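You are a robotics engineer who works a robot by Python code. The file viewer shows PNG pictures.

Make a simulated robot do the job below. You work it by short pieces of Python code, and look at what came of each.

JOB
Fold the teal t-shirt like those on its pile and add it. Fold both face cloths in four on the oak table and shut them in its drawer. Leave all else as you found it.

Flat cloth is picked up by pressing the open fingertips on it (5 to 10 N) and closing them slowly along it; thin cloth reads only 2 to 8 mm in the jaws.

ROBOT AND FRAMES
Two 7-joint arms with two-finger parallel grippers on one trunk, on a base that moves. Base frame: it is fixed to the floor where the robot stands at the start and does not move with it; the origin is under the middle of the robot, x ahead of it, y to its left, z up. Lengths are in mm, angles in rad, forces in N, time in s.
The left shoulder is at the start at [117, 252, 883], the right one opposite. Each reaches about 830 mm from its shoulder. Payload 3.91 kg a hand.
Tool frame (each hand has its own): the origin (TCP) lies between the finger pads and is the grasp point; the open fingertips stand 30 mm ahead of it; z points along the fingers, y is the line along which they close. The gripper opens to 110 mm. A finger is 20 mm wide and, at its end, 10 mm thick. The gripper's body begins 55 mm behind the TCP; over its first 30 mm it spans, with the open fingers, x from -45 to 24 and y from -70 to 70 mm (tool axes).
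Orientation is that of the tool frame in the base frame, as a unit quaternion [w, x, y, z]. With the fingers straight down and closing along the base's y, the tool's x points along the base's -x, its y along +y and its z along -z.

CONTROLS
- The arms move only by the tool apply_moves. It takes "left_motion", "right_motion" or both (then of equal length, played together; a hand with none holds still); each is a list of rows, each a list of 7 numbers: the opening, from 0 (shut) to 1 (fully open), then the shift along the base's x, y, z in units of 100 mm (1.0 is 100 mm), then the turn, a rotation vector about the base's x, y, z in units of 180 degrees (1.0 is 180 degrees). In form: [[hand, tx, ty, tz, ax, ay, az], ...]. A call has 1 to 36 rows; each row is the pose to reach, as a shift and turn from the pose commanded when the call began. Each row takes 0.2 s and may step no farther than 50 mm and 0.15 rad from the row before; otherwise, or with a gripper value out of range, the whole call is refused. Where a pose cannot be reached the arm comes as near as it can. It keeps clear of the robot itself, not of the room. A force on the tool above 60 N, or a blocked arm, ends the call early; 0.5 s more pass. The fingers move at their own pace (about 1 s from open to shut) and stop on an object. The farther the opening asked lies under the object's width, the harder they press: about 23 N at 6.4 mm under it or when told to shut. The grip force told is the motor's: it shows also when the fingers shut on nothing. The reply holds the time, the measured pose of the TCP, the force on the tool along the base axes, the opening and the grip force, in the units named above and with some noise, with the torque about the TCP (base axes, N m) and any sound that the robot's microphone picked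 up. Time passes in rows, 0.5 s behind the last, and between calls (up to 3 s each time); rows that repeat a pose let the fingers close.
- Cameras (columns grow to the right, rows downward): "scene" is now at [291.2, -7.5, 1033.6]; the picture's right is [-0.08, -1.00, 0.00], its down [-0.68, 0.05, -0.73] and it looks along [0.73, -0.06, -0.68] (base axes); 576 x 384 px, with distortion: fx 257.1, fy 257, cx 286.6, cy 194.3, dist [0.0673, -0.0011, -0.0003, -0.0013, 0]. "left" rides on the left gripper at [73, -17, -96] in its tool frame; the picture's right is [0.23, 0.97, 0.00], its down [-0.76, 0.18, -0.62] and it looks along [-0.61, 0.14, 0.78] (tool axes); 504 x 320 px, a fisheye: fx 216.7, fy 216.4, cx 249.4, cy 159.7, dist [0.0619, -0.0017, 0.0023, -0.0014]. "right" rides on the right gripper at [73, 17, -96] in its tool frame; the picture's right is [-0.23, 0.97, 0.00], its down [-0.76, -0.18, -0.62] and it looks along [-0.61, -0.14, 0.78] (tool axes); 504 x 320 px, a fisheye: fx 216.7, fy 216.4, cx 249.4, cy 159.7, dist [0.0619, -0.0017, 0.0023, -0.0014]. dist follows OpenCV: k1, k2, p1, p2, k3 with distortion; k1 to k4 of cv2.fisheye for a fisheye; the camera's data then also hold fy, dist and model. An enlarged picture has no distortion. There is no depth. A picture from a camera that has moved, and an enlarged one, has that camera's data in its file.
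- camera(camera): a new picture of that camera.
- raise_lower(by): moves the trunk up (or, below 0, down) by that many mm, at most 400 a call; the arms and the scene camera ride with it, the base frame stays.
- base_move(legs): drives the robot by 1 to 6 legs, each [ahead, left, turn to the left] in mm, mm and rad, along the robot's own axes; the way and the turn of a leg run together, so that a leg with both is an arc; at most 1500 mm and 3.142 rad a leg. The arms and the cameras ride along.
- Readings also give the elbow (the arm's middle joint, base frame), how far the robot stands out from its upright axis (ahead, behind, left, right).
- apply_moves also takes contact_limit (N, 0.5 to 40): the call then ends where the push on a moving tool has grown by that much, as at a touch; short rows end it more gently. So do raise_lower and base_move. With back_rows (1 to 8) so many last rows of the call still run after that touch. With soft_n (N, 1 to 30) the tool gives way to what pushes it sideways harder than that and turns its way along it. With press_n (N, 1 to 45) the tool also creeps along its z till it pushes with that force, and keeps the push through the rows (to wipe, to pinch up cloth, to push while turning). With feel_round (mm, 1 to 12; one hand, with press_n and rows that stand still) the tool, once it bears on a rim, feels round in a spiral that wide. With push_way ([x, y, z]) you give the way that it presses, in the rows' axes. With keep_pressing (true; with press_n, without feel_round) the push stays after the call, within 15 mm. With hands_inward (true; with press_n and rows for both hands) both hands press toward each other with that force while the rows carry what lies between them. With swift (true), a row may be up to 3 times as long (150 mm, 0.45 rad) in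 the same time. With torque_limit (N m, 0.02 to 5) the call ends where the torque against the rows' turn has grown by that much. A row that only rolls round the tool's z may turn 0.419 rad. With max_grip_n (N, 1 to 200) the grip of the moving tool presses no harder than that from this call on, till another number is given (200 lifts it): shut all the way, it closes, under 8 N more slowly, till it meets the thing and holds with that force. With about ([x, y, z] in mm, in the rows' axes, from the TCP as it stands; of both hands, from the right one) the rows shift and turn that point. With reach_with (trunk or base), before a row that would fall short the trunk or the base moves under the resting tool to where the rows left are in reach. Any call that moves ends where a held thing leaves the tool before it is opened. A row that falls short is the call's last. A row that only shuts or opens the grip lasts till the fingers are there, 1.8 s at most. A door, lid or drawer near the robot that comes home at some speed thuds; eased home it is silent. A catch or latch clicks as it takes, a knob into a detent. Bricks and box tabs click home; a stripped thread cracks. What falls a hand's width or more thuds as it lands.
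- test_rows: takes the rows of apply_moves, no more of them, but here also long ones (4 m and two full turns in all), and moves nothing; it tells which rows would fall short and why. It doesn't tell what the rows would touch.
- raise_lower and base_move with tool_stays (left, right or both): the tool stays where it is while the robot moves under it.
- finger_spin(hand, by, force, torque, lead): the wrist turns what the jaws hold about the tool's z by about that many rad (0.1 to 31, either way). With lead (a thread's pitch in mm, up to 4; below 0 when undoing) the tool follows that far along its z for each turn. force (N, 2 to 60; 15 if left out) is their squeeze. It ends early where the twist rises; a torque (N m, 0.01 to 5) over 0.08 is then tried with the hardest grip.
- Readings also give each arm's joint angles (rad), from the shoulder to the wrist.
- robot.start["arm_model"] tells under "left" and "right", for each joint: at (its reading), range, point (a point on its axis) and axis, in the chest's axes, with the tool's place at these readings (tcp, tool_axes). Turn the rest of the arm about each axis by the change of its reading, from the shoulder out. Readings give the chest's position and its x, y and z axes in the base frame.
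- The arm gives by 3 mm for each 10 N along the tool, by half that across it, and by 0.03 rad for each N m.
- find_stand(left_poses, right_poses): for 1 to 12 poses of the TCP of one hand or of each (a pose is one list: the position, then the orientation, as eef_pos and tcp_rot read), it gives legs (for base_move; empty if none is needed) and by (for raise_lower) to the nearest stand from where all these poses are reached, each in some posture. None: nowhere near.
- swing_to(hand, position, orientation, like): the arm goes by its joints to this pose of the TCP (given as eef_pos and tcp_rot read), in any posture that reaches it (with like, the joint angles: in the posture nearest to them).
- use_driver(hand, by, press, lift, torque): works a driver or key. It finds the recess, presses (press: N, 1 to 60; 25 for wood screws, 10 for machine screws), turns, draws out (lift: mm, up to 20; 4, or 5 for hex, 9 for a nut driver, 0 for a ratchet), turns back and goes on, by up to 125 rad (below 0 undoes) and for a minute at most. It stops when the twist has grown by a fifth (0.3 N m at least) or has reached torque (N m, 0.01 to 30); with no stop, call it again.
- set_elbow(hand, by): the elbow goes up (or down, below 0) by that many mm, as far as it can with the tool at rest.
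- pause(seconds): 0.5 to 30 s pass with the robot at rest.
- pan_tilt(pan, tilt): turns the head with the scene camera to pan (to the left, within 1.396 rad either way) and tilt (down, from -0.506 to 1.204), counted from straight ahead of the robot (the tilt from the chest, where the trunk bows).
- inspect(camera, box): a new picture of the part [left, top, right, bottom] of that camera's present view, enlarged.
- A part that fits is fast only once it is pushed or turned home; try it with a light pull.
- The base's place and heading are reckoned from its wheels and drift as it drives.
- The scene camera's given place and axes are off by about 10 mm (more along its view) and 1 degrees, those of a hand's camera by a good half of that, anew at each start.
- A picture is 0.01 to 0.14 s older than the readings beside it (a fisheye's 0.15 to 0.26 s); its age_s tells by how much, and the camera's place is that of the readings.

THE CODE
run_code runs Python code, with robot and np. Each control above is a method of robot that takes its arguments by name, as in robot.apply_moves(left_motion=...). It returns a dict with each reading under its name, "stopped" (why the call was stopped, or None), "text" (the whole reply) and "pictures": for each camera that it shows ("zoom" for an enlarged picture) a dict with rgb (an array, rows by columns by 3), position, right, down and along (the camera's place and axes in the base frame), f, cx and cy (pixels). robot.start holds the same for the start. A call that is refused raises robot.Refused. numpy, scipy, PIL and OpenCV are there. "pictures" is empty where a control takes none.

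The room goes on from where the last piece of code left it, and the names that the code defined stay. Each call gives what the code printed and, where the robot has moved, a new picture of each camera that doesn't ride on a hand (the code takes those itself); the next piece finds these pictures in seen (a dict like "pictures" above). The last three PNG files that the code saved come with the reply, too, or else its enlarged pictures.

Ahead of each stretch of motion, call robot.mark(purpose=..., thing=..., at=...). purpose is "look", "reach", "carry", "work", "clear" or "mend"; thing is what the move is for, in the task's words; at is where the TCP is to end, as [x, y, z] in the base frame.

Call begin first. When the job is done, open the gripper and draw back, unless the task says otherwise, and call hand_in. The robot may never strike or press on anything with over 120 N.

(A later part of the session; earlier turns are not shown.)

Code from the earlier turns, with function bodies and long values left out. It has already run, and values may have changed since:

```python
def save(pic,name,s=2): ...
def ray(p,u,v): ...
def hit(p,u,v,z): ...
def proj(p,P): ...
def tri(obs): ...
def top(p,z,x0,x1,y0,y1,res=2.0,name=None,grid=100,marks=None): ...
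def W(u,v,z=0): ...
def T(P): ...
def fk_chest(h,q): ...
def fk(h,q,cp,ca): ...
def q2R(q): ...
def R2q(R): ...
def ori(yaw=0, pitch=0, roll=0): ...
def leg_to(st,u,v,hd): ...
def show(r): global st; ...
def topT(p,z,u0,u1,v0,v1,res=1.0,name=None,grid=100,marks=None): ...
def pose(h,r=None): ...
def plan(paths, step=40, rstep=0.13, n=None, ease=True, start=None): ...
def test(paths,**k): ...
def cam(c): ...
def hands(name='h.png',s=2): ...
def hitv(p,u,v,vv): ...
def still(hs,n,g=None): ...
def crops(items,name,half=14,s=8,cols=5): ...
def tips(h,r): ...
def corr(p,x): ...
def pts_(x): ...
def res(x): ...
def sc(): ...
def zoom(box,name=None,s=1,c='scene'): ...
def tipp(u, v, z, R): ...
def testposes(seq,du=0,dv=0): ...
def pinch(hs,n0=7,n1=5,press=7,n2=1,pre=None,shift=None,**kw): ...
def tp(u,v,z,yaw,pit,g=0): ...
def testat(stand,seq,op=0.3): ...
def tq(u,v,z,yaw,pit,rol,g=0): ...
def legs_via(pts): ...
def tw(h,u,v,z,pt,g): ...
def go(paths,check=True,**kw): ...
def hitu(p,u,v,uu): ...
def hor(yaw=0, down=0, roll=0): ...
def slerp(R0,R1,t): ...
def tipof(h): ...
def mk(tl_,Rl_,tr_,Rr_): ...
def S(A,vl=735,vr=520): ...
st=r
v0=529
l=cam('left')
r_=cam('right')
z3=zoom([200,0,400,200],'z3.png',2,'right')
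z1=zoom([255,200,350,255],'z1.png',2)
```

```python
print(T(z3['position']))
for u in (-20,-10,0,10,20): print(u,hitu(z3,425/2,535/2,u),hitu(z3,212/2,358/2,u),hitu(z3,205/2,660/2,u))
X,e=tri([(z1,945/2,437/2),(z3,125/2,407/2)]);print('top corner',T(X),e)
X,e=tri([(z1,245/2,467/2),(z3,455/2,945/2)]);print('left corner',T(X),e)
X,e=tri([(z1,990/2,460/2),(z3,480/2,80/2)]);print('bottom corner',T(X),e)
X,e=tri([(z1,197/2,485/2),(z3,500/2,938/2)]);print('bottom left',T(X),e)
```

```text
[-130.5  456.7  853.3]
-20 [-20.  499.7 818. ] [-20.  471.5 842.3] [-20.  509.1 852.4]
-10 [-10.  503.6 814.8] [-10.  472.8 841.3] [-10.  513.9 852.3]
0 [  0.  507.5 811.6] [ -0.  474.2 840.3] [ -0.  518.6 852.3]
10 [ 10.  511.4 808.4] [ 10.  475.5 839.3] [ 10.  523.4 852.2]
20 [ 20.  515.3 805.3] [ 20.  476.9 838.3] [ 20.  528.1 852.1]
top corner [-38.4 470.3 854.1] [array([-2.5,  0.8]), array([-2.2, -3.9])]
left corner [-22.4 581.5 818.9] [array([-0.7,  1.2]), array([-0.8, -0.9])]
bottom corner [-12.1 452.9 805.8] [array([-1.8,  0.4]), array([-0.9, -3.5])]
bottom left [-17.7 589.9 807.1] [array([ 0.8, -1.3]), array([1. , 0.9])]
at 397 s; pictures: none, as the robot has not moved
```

```python
robot.mark(purpose='mend',thing='pink face cloth',at=list(W(-16,529,830)))
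r=go({'right':[tq(-33,516,853,90,88,0),tq(-36,514,836,90,90,0)]},step=14)
p=sc()
z3=zoom([200,0,400,200],'z3.png',2,'right')
z1=zoom([240,170,370,265],'z1.png',2)
```

```text
t 398.4 stop None base [-516.5  558.2] 0.003 chest z 1140.4 out [530.0, 290.0, 580.0, 370.0]
  left [-35.6 811.8 978.1] F [-0.2, 0.8, -0.1] w 60.1 g 0.1 elb [-243.3 1065.2 1129.1] q [2.02, 0.97, -1.43, 2.04, 1.46, -1.59, -1.05]
  right [-65.9 513.9 835.8] F [0.8, 2.3, -0.8] w 8.1 g 7.2 elb [-164.8  252.8  972.9] q [1.6, 0.22, -2.15, 1.93, -0.54, -1.95, 0.43]
  >> ["right joints allow a turn about the tool's z of: [3.142, -3.491]", 'stops so far: 1']
at 398 s; pictures: scene, z3.png, z1.png
```

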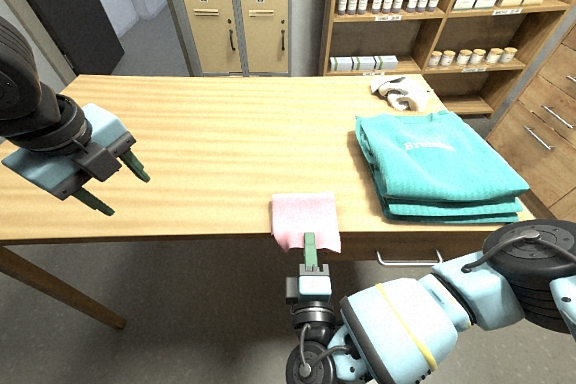

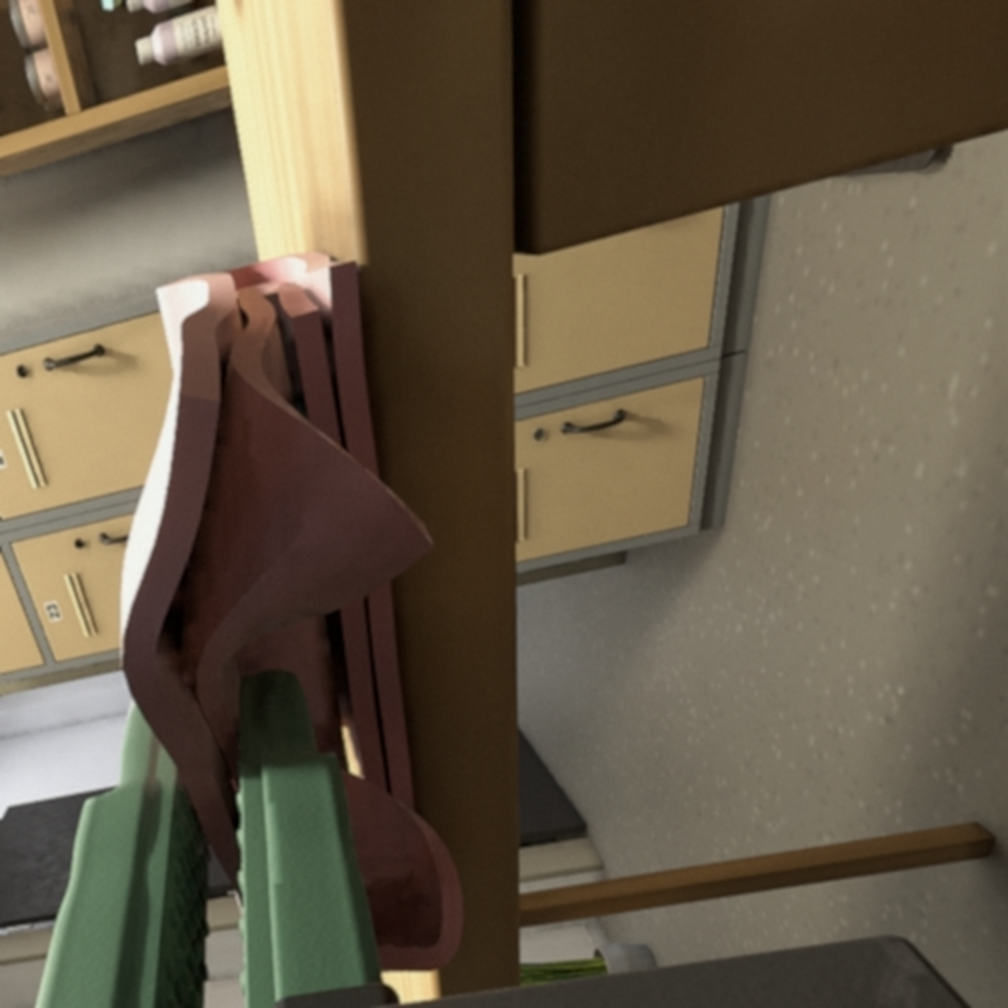

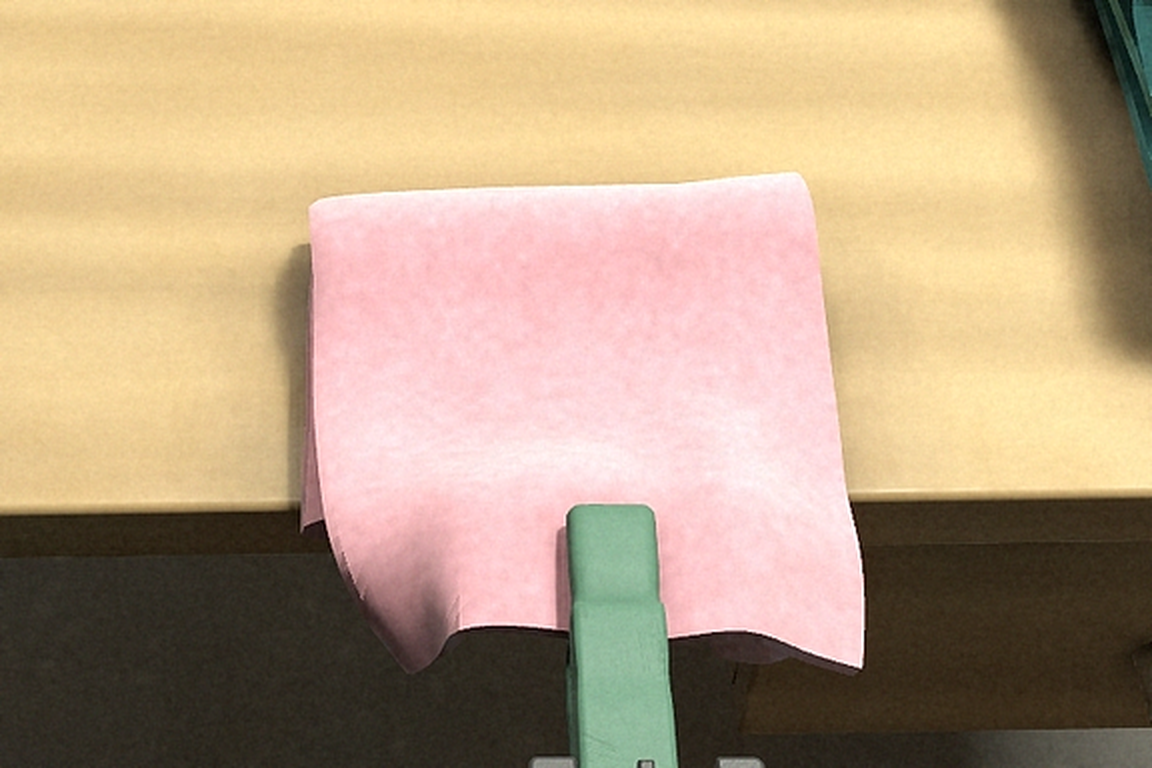

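```python
r=go({'right':[tq(-12,522,832,90,88,0),tq(14,527,831,90,82,0)]},step=12)
p=sc()
z3=zoom([200,0,400,200],'z3.png',2,'right')
z1=zoom([240,160,370,255],'z1.png',2)
```

```text
t 400.0 stop None base [-516.5  558.2] 0.003 chest z 1140.1 out [540.0, 290.0, 580.0, 380.0]
  left [-35.7 811.8 977.7] F [-0.3, 0.2, -0.3] w 60.1 g 0.0 elb [-243.3 1065.2 1129.1] q [2.02, 0.97, -1.43, 2.04, 1.46, -1.59, -1.05]
  right [-15.5 527.4 834.5] F [0.3, 2.0, -0.4] w 8.1 g 6.5 elb [-171.5  239.5  964.7] q [1.55, 0.27, -1.93, 1.86, -0.43, -1.72, 0.32]
  >> ["right joints allow a turn about the tool's z of: [3.491, -4.014]", 'stops so far: 1']
at 400 s; pictures: scene, z3.png, z1.png
```

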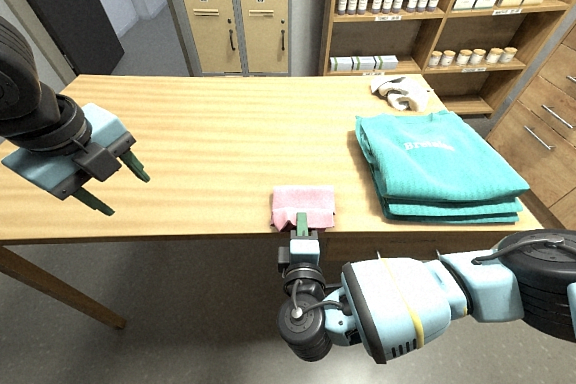

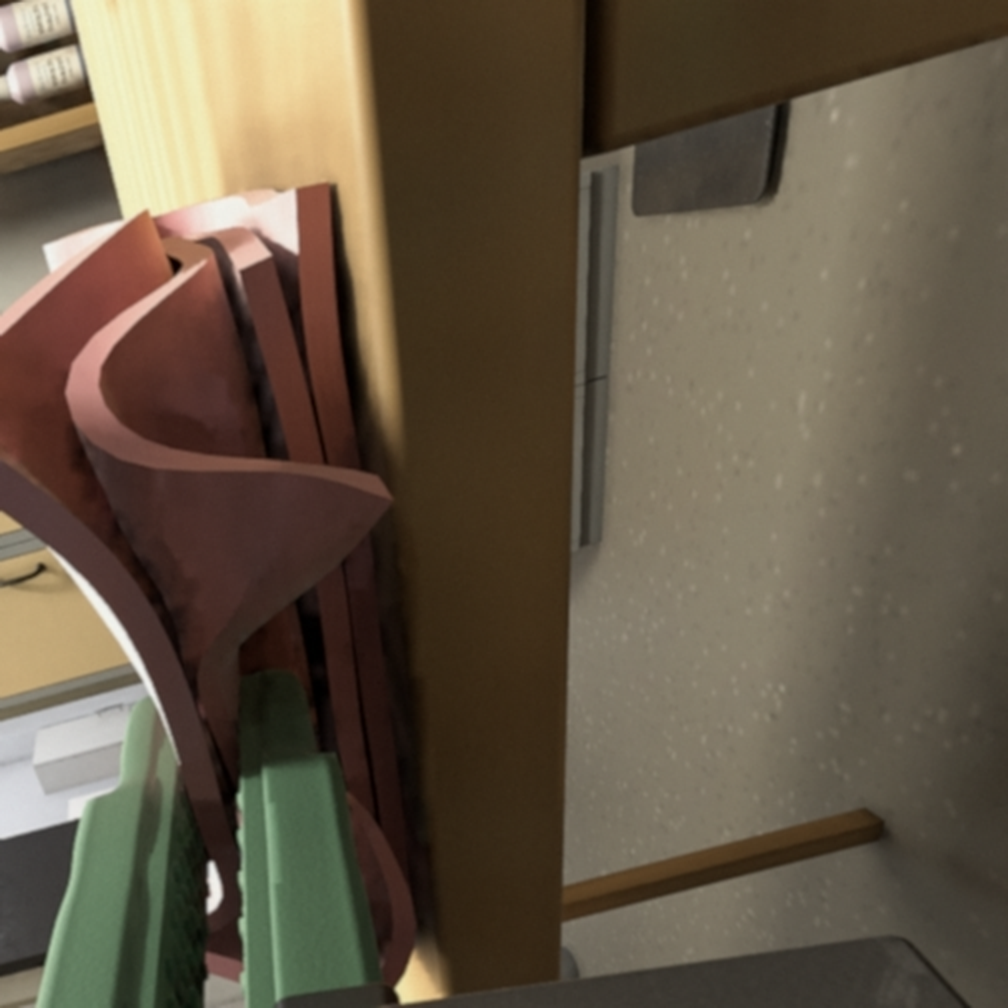

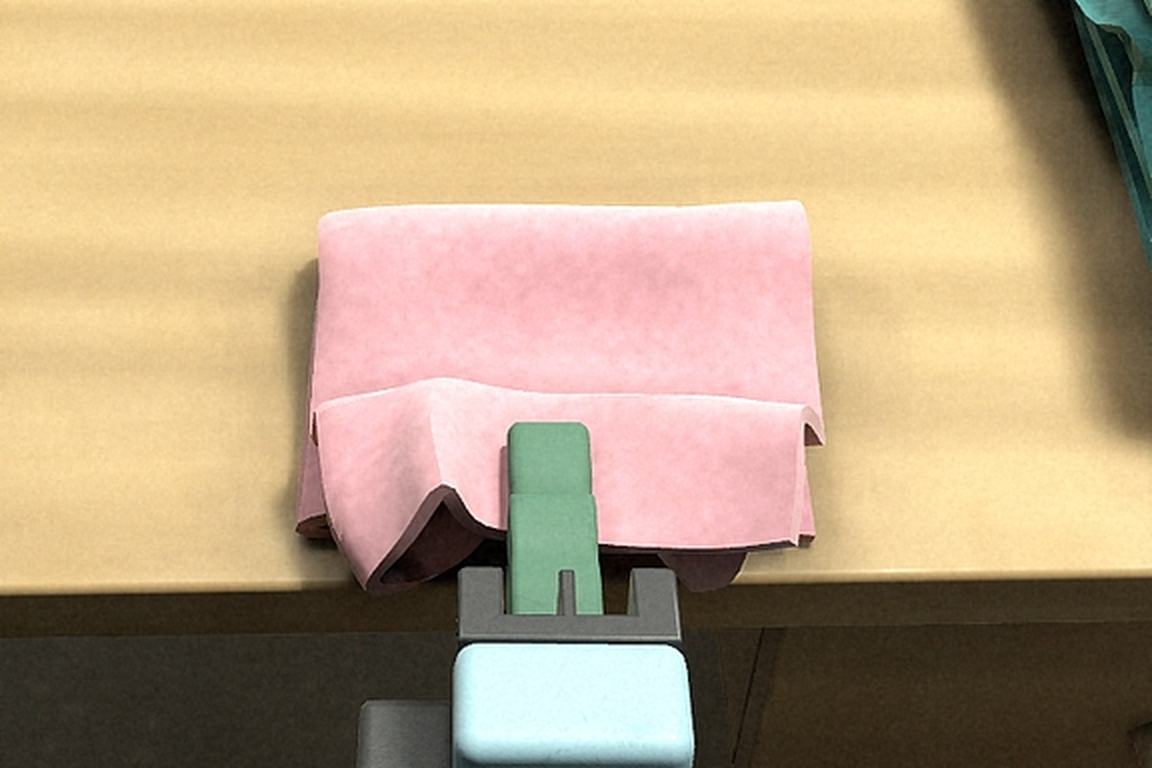

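```python
r=go({'right':[tq(-30,524,830,90,88,0),tq(-33,524,818,90,90,0),tq(-12,527,817,90,90,0),tq(8,529,818,90,90,0)]},step=14)
p=sc()
z3=zoom([200,0,400,200],'z3.png',2,'right')
z1=zoom([240,160,370,255],'z1.png',2)
```

```text
t 402.6 stop None base [-516.5  558.2] 0.003 chest z 1139.8 out [530.0, 290.0, 580.0, 380.0]
  left [-35.7 811.8 977.7] F [-0.3, 0.2, -0.5] w 60.1 g 0.1 elb [-243.3 1065.2 1129.1] q [2.02, 0.97, -1.43, 2.04, 1.46, -1.59, -1.05]
  right [-21.2 528.9 818.4] F [0.3, 2.0, -0.8] w 8.1 g 6.4 elb [-194.8  240.8  930. ] q [1.42, 0.27, -1.9, 1.75, -0.68, -1.7, 0.31]
  >> ["right joints allow a turn about the tool's z of: [3.142, -4.014]", 'stops so far: 1']
at 403 s; pictures: scene, z3.png, z1.png
```

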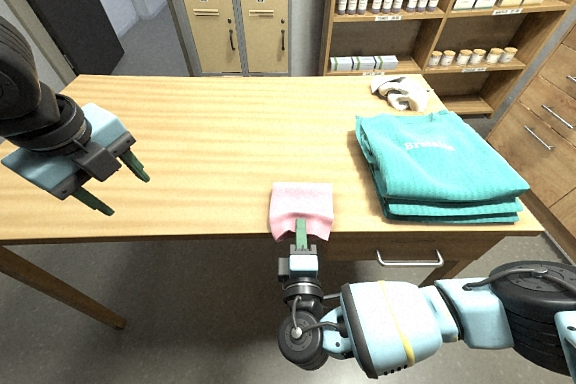

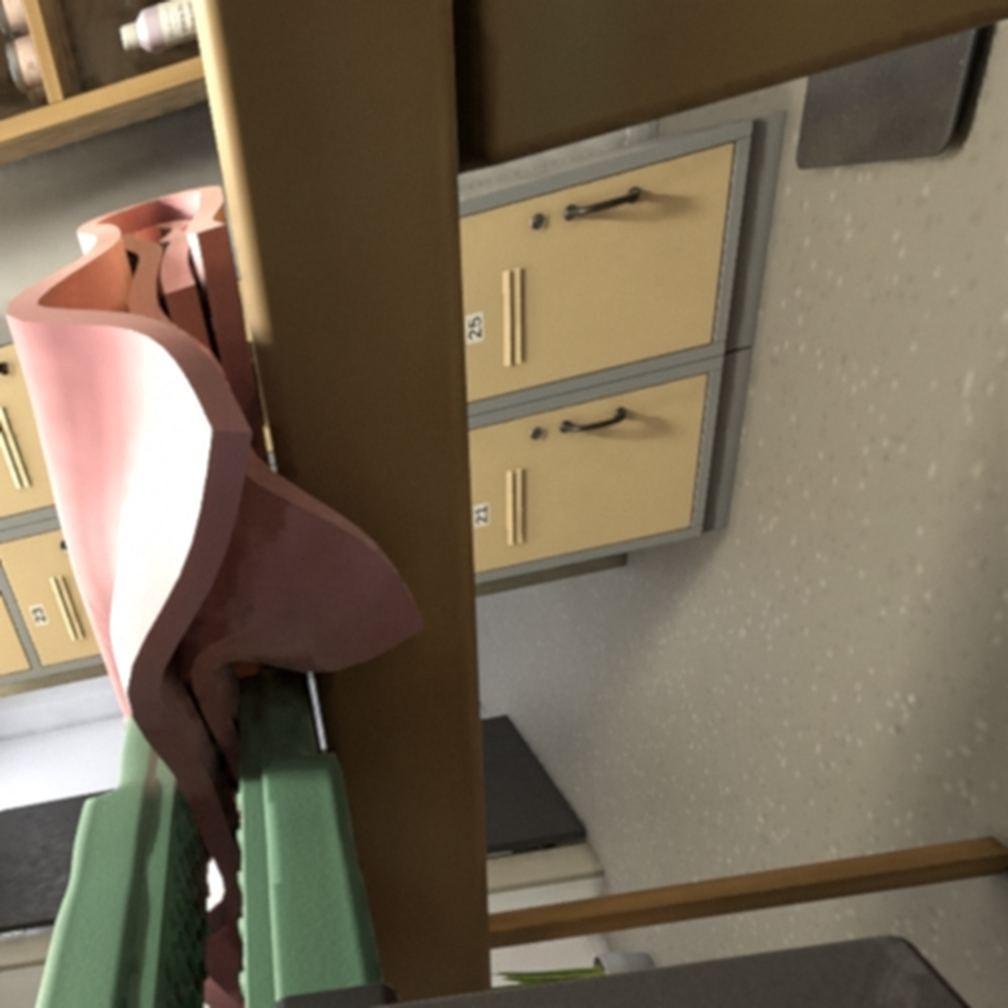

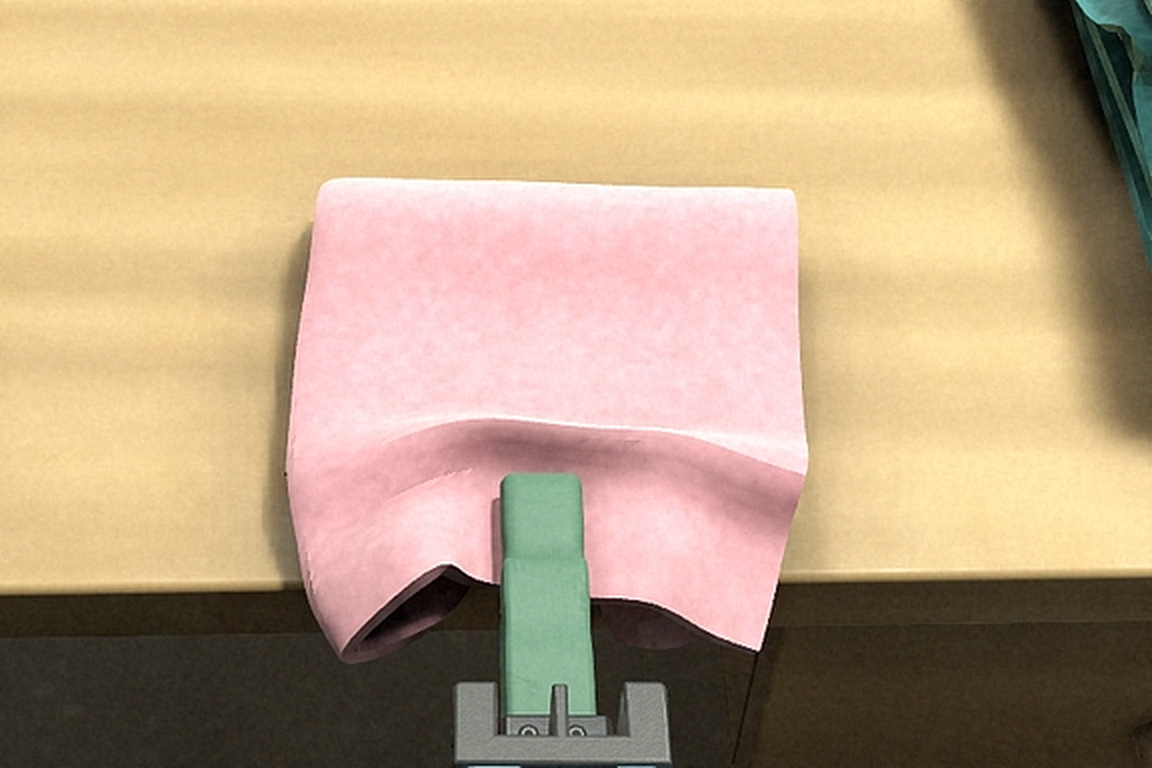

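```python
r=go({'right':[tq(22,530,827,90,88,0),tq(58,532,830,90,84,0)]},step=14)
p=sc()
z3=zoom([200,0,400,200],'z3.png',2,'right')
z1=zoom([240,160,370,255],'z1.png',2)
```

```text
t 404.0 stop None base [-516.5  558.2] 0.003 chest z 1140.0 out [580.0, 290.0, 580.0, 380.0]
  left [-35.6 811.8 977.6] F [-0.4, 0.1, -0.3] w 60.1 g 0.0 elb [-243.3 1065.2 1129.1] q [2.02, 0.97, -1.43, 2.04, 1.46, -1.59, -1.05]
  right [ 27.7 532.  833.2] F [0.4, 2.1, -0.6] w 8.1 g 6.3 elb [-180.   240.7  952. ] q [1.49, 0.27, -1.82, 1.71, -0.51, -1.56, 0.26]
  >> ["right joints allow a turn about the tool's z of: [3.491, -4.014]", 'stops so far: 1']
at 404 s; pictures: scene, z3.png, z1.png
```

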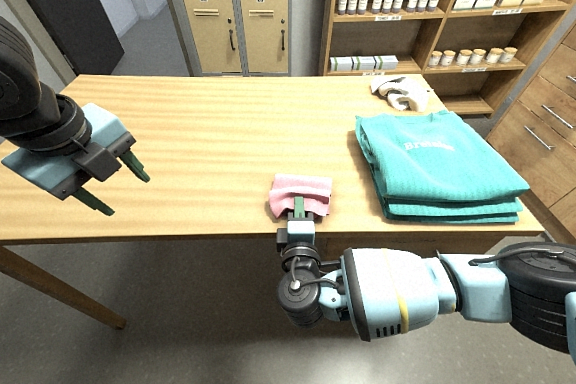

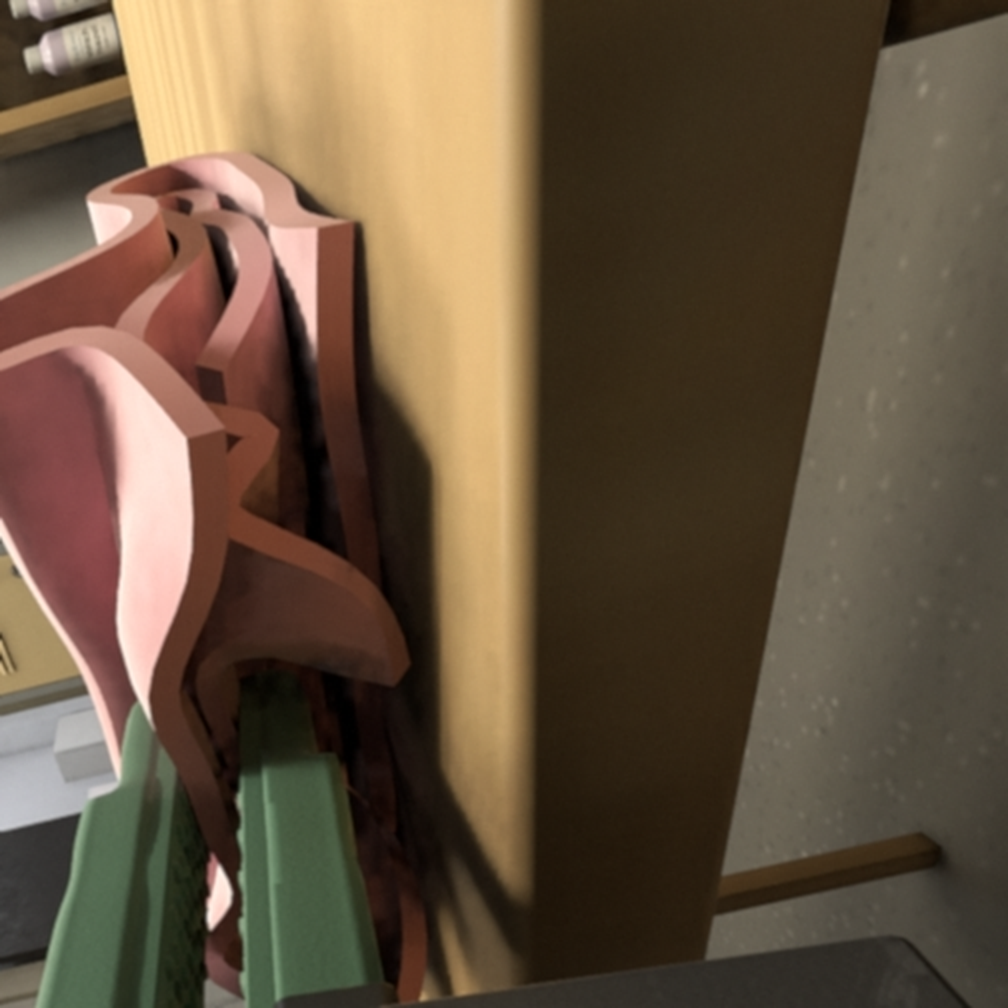

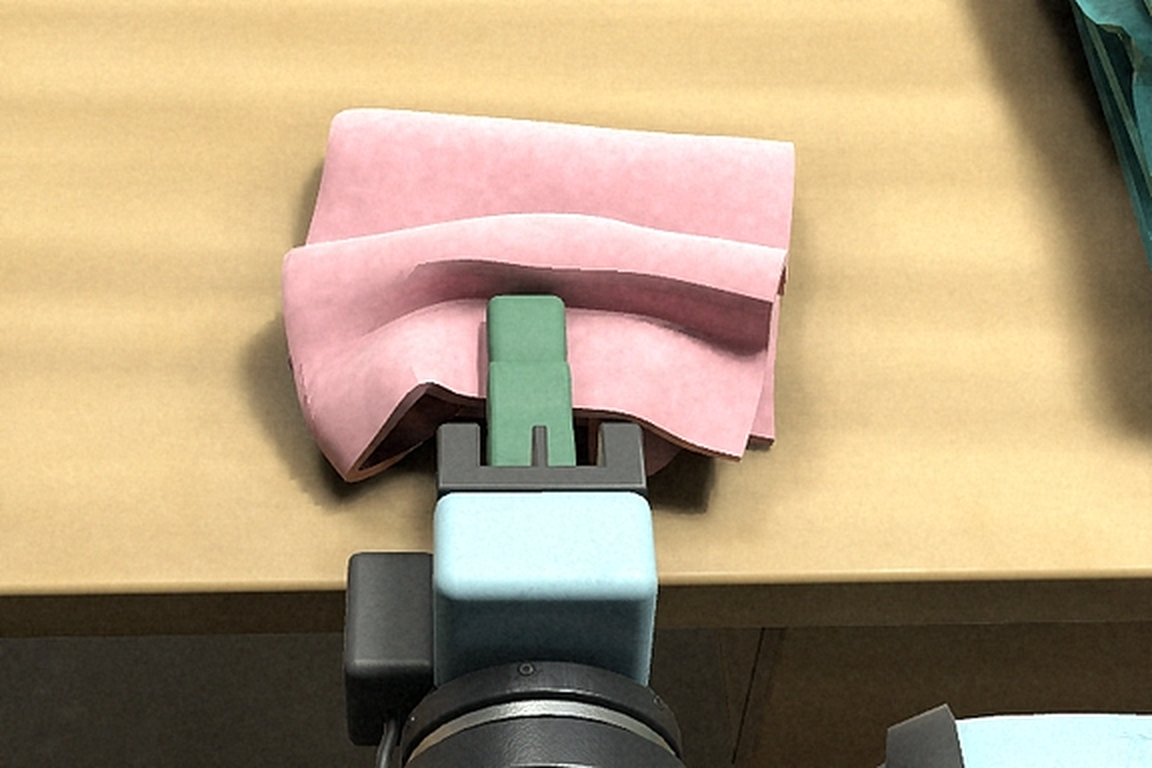

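```python
v0=530
for ys in [(150,210,270),(30,-30,-90)]:
  y=ys[-1]
  for pv in (10,25):
    seq=[tq(62,v0,890,90,70,0),tq(60,v0,1000,90,40,0),tq(40,v0,1085,ys[0],pv,0),tq(10,v0,1085,ys[1],pv,0),tq(-15,v0,1080,y,pv,0),tq(-45,v0,1060,y,pv,0),tq(-35,v0,1020,y,pv,0),tq(60,v0,950,y,20,0),tq(140,v0,905,y,30,0),tq(90,v0,908,y,40,0),tq(40,v0,872,y,50,0),tq(-12,v0,824,y,70,0),tq(-60,v0,830,y,75,0)]
    print(y,pv,end=' ');testposes({'right':seq})
```

```text
270 10 right hand would fall short: row 5, 6, 7, 8, 9, 10 (row 5: joint 7 at its end (1 is at the shoulder); short by 9.0 mm and 0.401 rad; another posture of the arm reaches the last pose; with reach_with the robot looks for a place from which the rows are in reach)
270 25 right hand would fall short: row 5, 6, 7, 8, 9, 10 (row 5: joint 7 at its end (1 is at the shoulder); short by 5.0 mm and 0.227 rad; another posture of the arm reaches the last pose; with reach_with the robot looks for a place from which the rows are in reach)
-90 10 right hand would fall short: row 5, 6, 7, 8, 9, 10, 11 (row 5: joint 7 at its end (1 is at the shoulder); short by 2.0 mm and 0.401 rad; another posture of the arm reaches the last pose; with reach_with the robot looks for a place from which the rows are in reach)
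-90 25 right hand would fall short: row 5, 6, 7, 8, 9, 10 (row 5: joint 7 at its end (1 is at the shoulder); short by 1.0 mm and 0.227 rad; another posture of the arm reaches the last pose; with reach_with the robot looks for a place from which the rows are in reach)
at 404 s; pictures: scene
```

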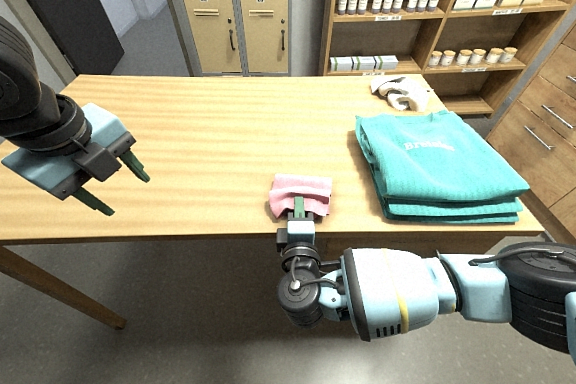

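```python
v0=530
for pf in (-45,-35):
  seq=[tq(215,v0,1078,90,8,0),tq(185,v0,1040,90,8,0),tq(100,v0,965,90,8,0),tq(0,v0,903,90,5,0),tq(45,v0,912,90,-10,0),tq(100,v0,875,90,-25,0),tq(140,v0,840,90,pf+5,0),tq(153,v0,826,90,pf,0),tq(185,v0,860,90,pf,0)]
  for s0 in [(-330,558,0),(-300,558,0),(-300,620,0),(-270,640,0)]: print(pf,end=' ');testat(s0,{'right':seq})
```

```text
-45 (-330, 558, 0) right hand would fall short: row 9 (row 9: joint 6 at its end (1 is at the shoulder); short by 36.0 mm and 0.0 rad; no clear posture reaches the last pose from here; it does with the base 100.0 mm ahead and 0.0 to the left; it does with the tool turned by [-0.14, -0.506, 0.0] rad about the base axes; with reach_with the robot looks for a place from which the rows are in reach)
-45 (-300, 558, 0) every row is in reach
-45 (-300, 620, 0) every row is in reach
-45 (-270, 640, 0) right hand would fall short: row 4 (row 4: joint 4 at its end (1 is at the shoulder); short by 26.0 mm and 0.017 rad; another posture of the arm reaches the last pose; with reach_with the robot looks for a place from which the rows are in reach)
-35 (-330, 558, 0) every row is in reach
-35 (-300, 558, 0) every row is in reach
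-35 (-300, 620, 0) every row is in reach
-35 (-270, 640, 0) right hand would fall short: row 4 (row 4: joint 4 at its end (1 is at the shoulder); short by 26.0 mm and 0.017 rad; another posture of the arm reaches the last pose; with reach_with the robot looks for a place from which the rows are in reach)
at 404 s; pictures: scene
```

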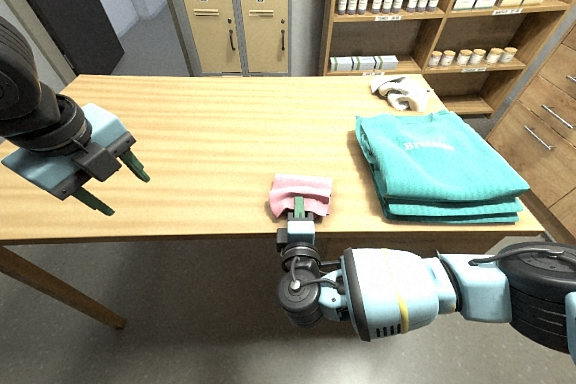

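```python
robot.mark(purpose='mend',thing='pink face cloth',at=list(W(212,530,1110)))
r=go({'right':[tq(58,v0,890,90,66,0),tq(55,v0,1000,90,35,0),tq(12,v0,1085,90,8,0)]},step=32)
if not r['stopped']:
    r=robot.base_move(legs=[leg_to(st,-310,558,0)]);st=r;show(r)
p=sc();r_=cam('right');save(r_,'r.png');save(p,'s.png')
```

```text
t 407.1 stop None base [-516.5  558.2] 0.003 chest z 1139.5 out [580.0, 290.0, 580.0, 360.0]
  left [-35.7 811.9 977.6] F [-0.3, 0.9, 0.1] w 60.1 g 0.0 elb [-243.4 1065.1 1127.9] q [2.02, 0.97, -1.43, 2.04, 1.46, -1.59, -1.05]
  right [   7.9  529.8 1114.5] F [-0.1, -0.1, -1.0] w 8.1 g 6.3 elb [-128.8  262.1 1194.9] q [2.22, 0.21, -1.28, 1.44, 1.57, -1.87, -0.34]
  >> ["right joints allow a turn about the tool's z of: [3.316, -2.618]", 'stops so far: 1']
t 409.4 stop None base [-320.3  551. ] 0.0 chest z 1139.5 out [580.0, 290.0, 580.0, 360.0]
  left [168.1 810.5 977.4] F [-0.2, 0.7, -0.2] w 60.1 g 0.1 elb [ -40.7 1064.  1128.9] q [2.02, 0.97, -1.43, 2.04, 1.46, -1.59, -1.05]
  right [ 212.   528.6 1114.2] F [0.1, -0.6, -1.0] w 8.1 g 6.6 elb [  75.   261.1 1194.9] q [2.22, 0.21, -1.28, 1.44, 1.56, -1.87, -0.34]
  >> ['stops so far: 1']
at 411 s; pictures: scene, r.png, s.png
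```

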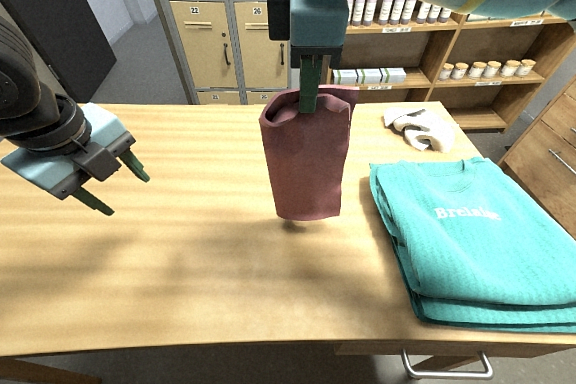

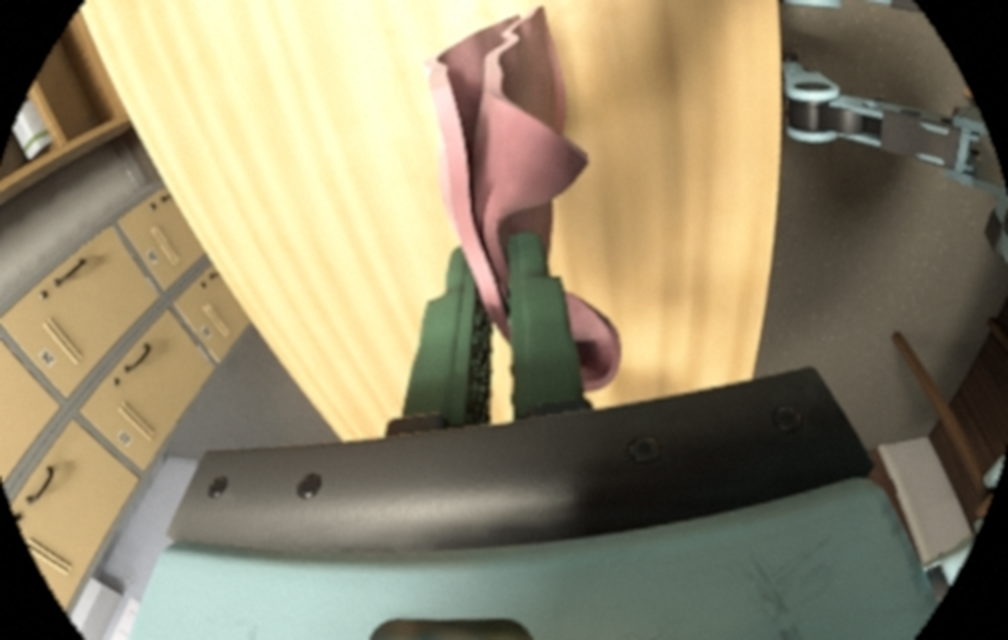

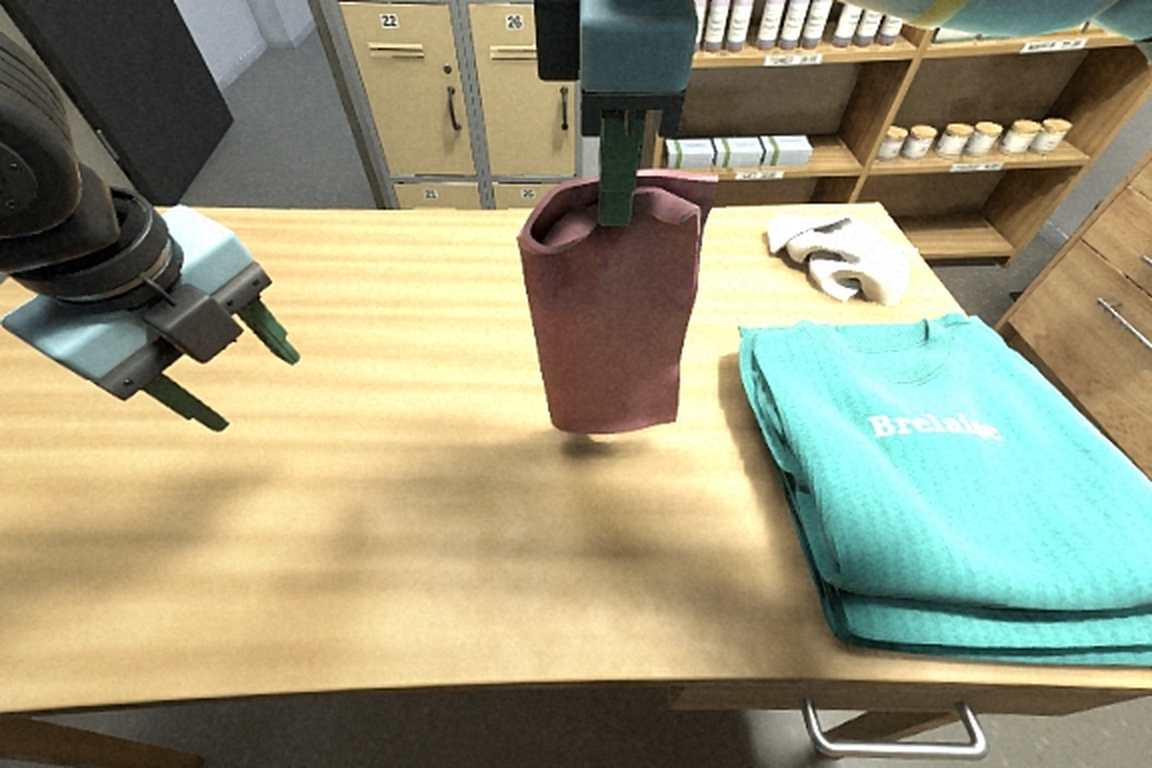

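```python
robot.mark(purpose='work',thing='pink face cloth',at=list(W(0,530,935)))
r=go({'right':[tq(205,v0,1055,90,8,0),tq(160,v0,1032,90,8,0),tq(90,v0,968,90,6,0),tq(4,v0,905,90,4,0)]},step=22)
p=sc();r_=cam('right');save(r_,'r.png');save(p,'s.png');l=cam('left');save(l,'l.png')
```

```text
t 415.0 stop None base [-320.   551.1] 0.0 chest z 1139.5 out [530.0, 290.0, 580.0, 380.0]
  left [167.9 810.6 977.7] F [-0.4, 0.4, -0.4] w 60.1 g 0.1 elb [ -39.2 1063.3 1129. ] q [2.02, 0.97, -1.43, 2.04, 1.46, -1.59, -1.05]
  right [  0.9 530.5 935.8] F [-0.1, -0.2, -0.5] w 8.1 g 6.8 elb [  76.5  234.7 1123. ] q [2.03, 0.29, -1.57, 2.26, 1.48, -1.61, 0.39]
  >> ["right joints allow a turn about the tool's z of: [2.618, -3.316]", 'stops so far: 1']
at 415 s; pictures: scene, r.png, s.png, l.png
```

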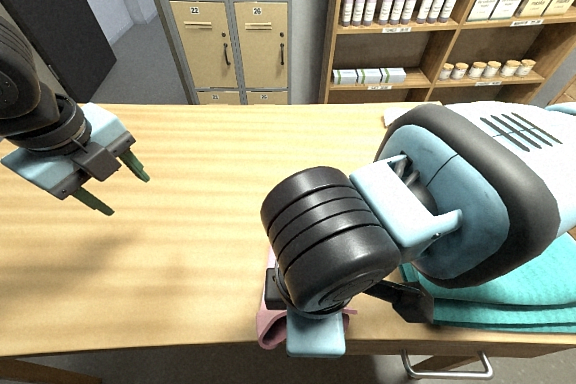

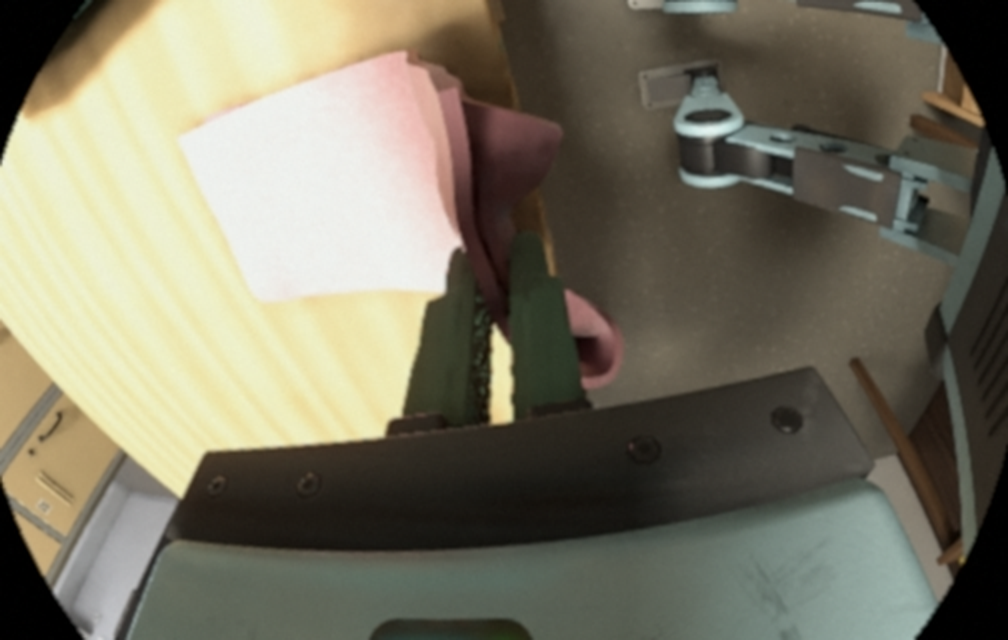

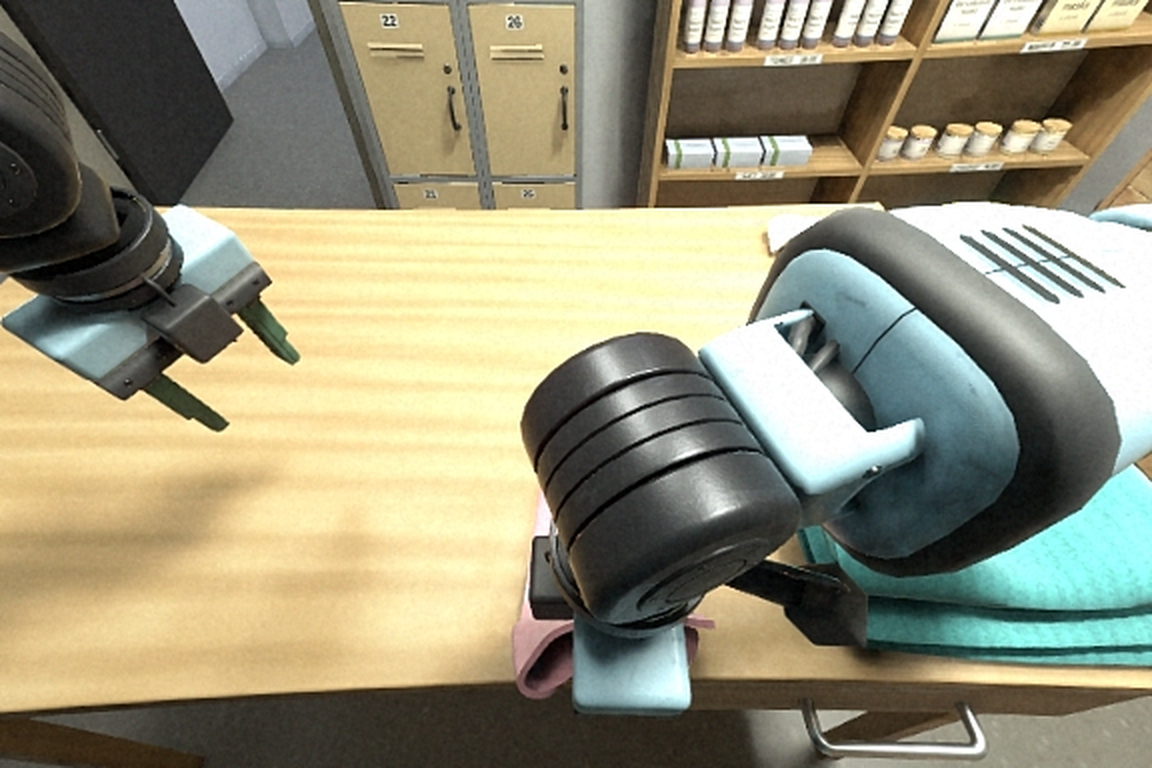

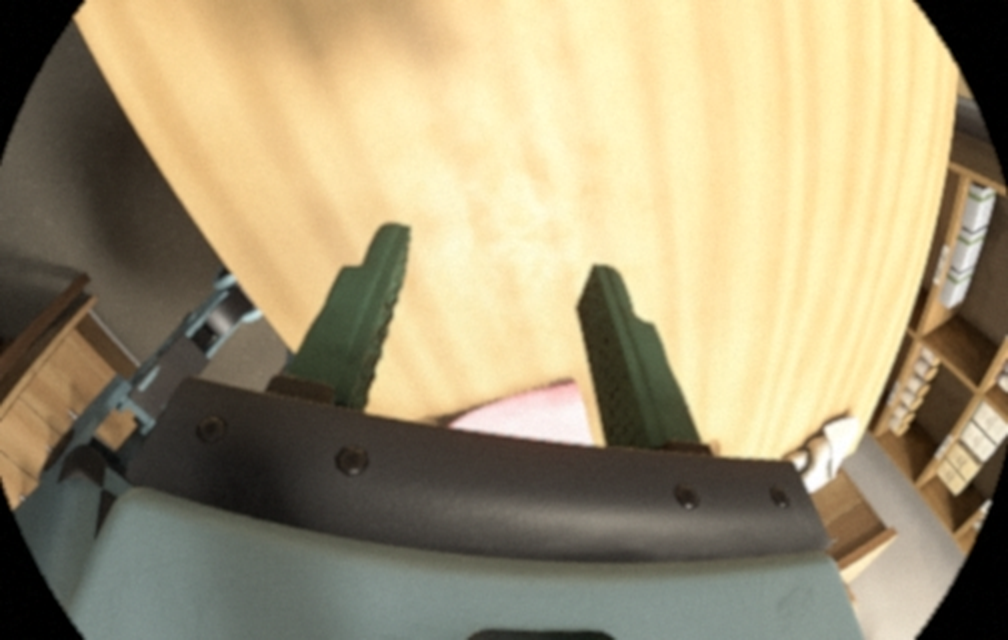

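```python
a=T(hit(r_,181/2,140/2,806));b=T(hit(r_,262/2,301/2,806));print(a,b,T(hit(l,574/2,380/2,806)))
ue=(a[0]+b[0])/2;vm=(a[1]+b[1])/2+2;uf=ue-137;print(ue,vm)
r=go({'right':[tq(uf+5,vm,912,90,-8,0),tq(uf+58,vm,880,90,-24,0),tq(ue-48,vm,846,90,-38,0),tq(ue-34,vm,830,90,-42,0)]},step=20)
p=sc();r_=cam('right');save(r_,'r.png')
z1=zoom([220,200,400,360],'z1.png',2)
```

```text
[199.8 458.2 806. ] [207.7 586.5 806. ] [200.6 587.4 806. ]
203.7922965802488 524.3678792545198
t 418.5 stop None base [-320.   551.1] 0.0 chest z 1139.4 out [700.0, 290.0, 580.0, 310.0]
  left [167.9 810.4 977.8] F [-0.4, 0.4, 0.0] w 60.1 g 0.1 elb [ -39.4 1063.2 1128.1] q [2.02, 0.97, -1.43, 2.04, 1.46, -1.6, -1.05]
  right [190.  524.1 851.8] F [-0.3, -0.2, -0.3] w 8.1 g 6.4 elb [  70.5  350.  1051. ] q [1.8, -0.06, -1.55, 0.64, 1.88, -1.96, -0.8]
  >> ["right joints allow a turn about the tool's z of: [3.84, -2.094]", 'stops so far: 1']
at 420 s; pictures: scene, r.png, z1.png
```

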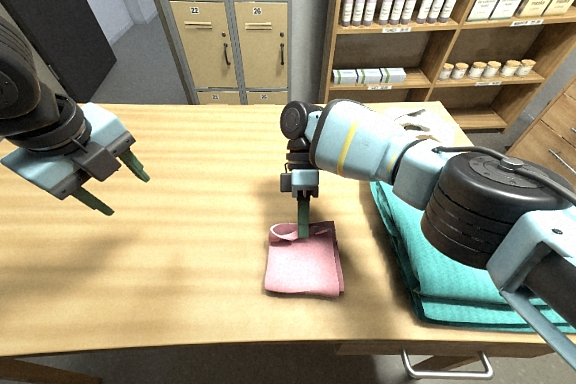

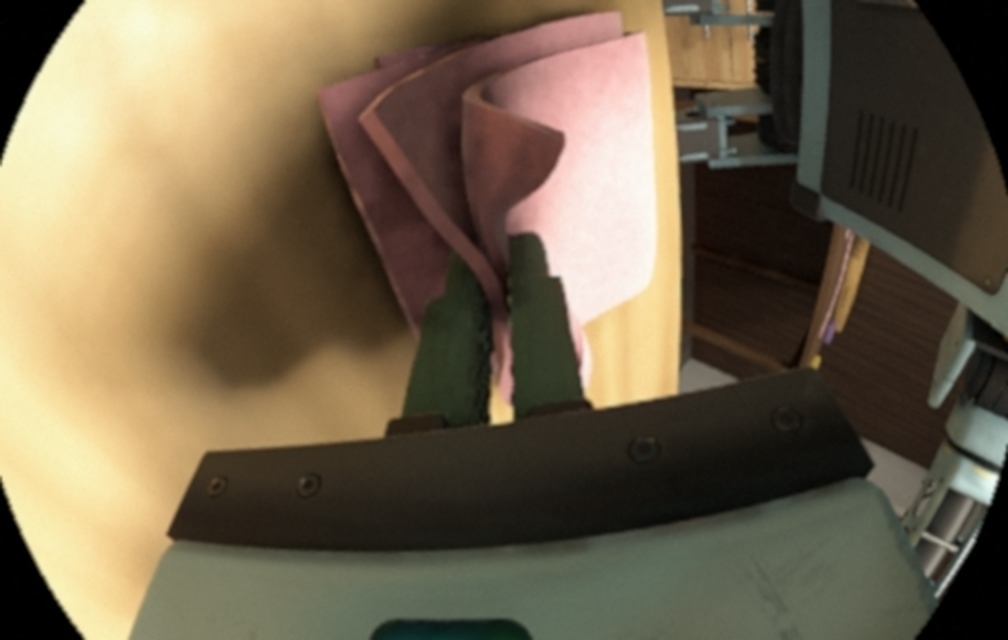

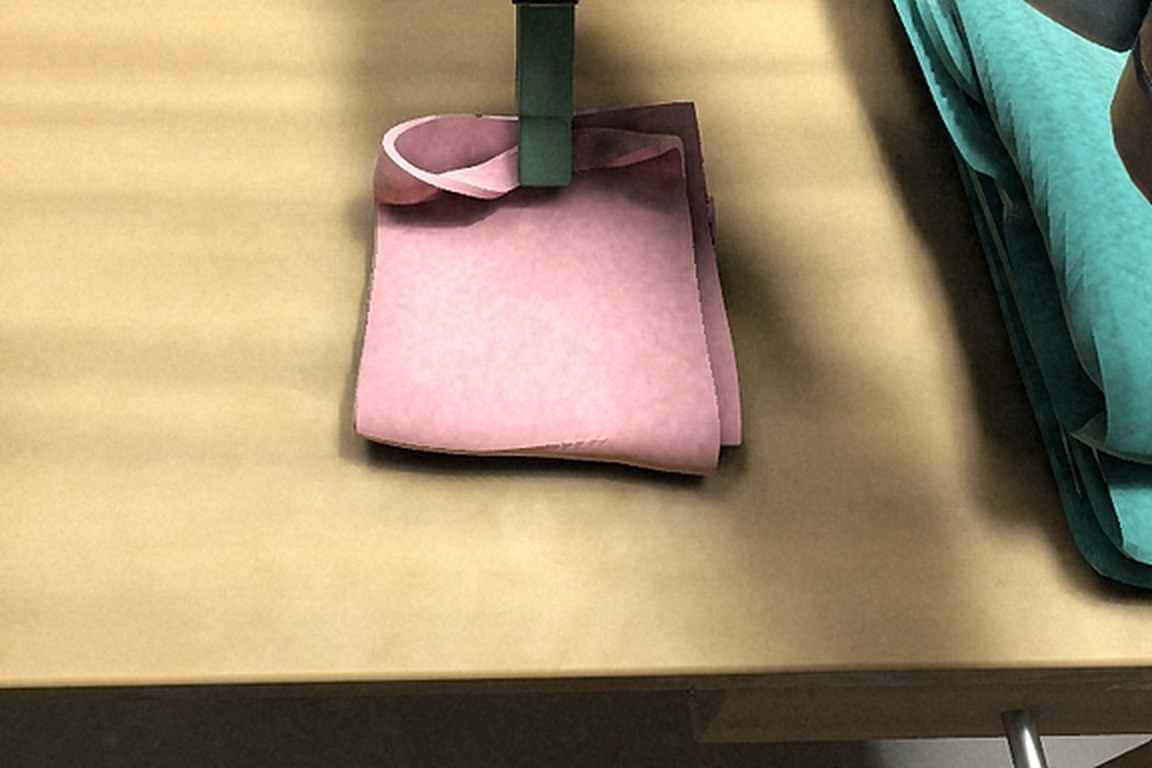

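```python
robot.mark(purpose='clear',thing='pink face cloth',at=list(W(190,524,930)))
r=go({'right':[tq(173,524.4,830,90,-42,0,22)]},n=2,quiet=True)
r=go({'right':[tq(204,524,852,90,-30,0,24),tq(205,524,890,90,-12,0,20),tq(190,480,930,90,0,0,10)]},step=20)
p=sc();r_=cam('right');save(r_,'r.png')
z1=zoom([220,190,400,350],'z1.png',2)
```

```text
t 424.5 stop None base [-320.  551.] 0.0 chest z 1139.3 out [560.0, 290.0, 580.0, 420.0]
  left [167.8 810.3 977.8] F [-0.4, 0.2, -0.3] w 60.1 g 0.1 elb [ -39.6 1064.4 1127.9] q [2.02, 0.98, -1.43, 2.04, 1.46, -1.59, -1.05]
  right [190.1 479.7 959.2] F [-0.2, 0.0, -0.9] w 9.9 g 2.1 elb [  67.1  196.1 1142.9] q [2.09, 0.41, -1.57, 1.67, 1.61, -1.58, -0.31]
  >> ["right joints allow a turn about the tool's z of: [3.316, -2.618]", 'stops so far: 1']
at 425 s; pictures: scene, r.png, z1.png
```

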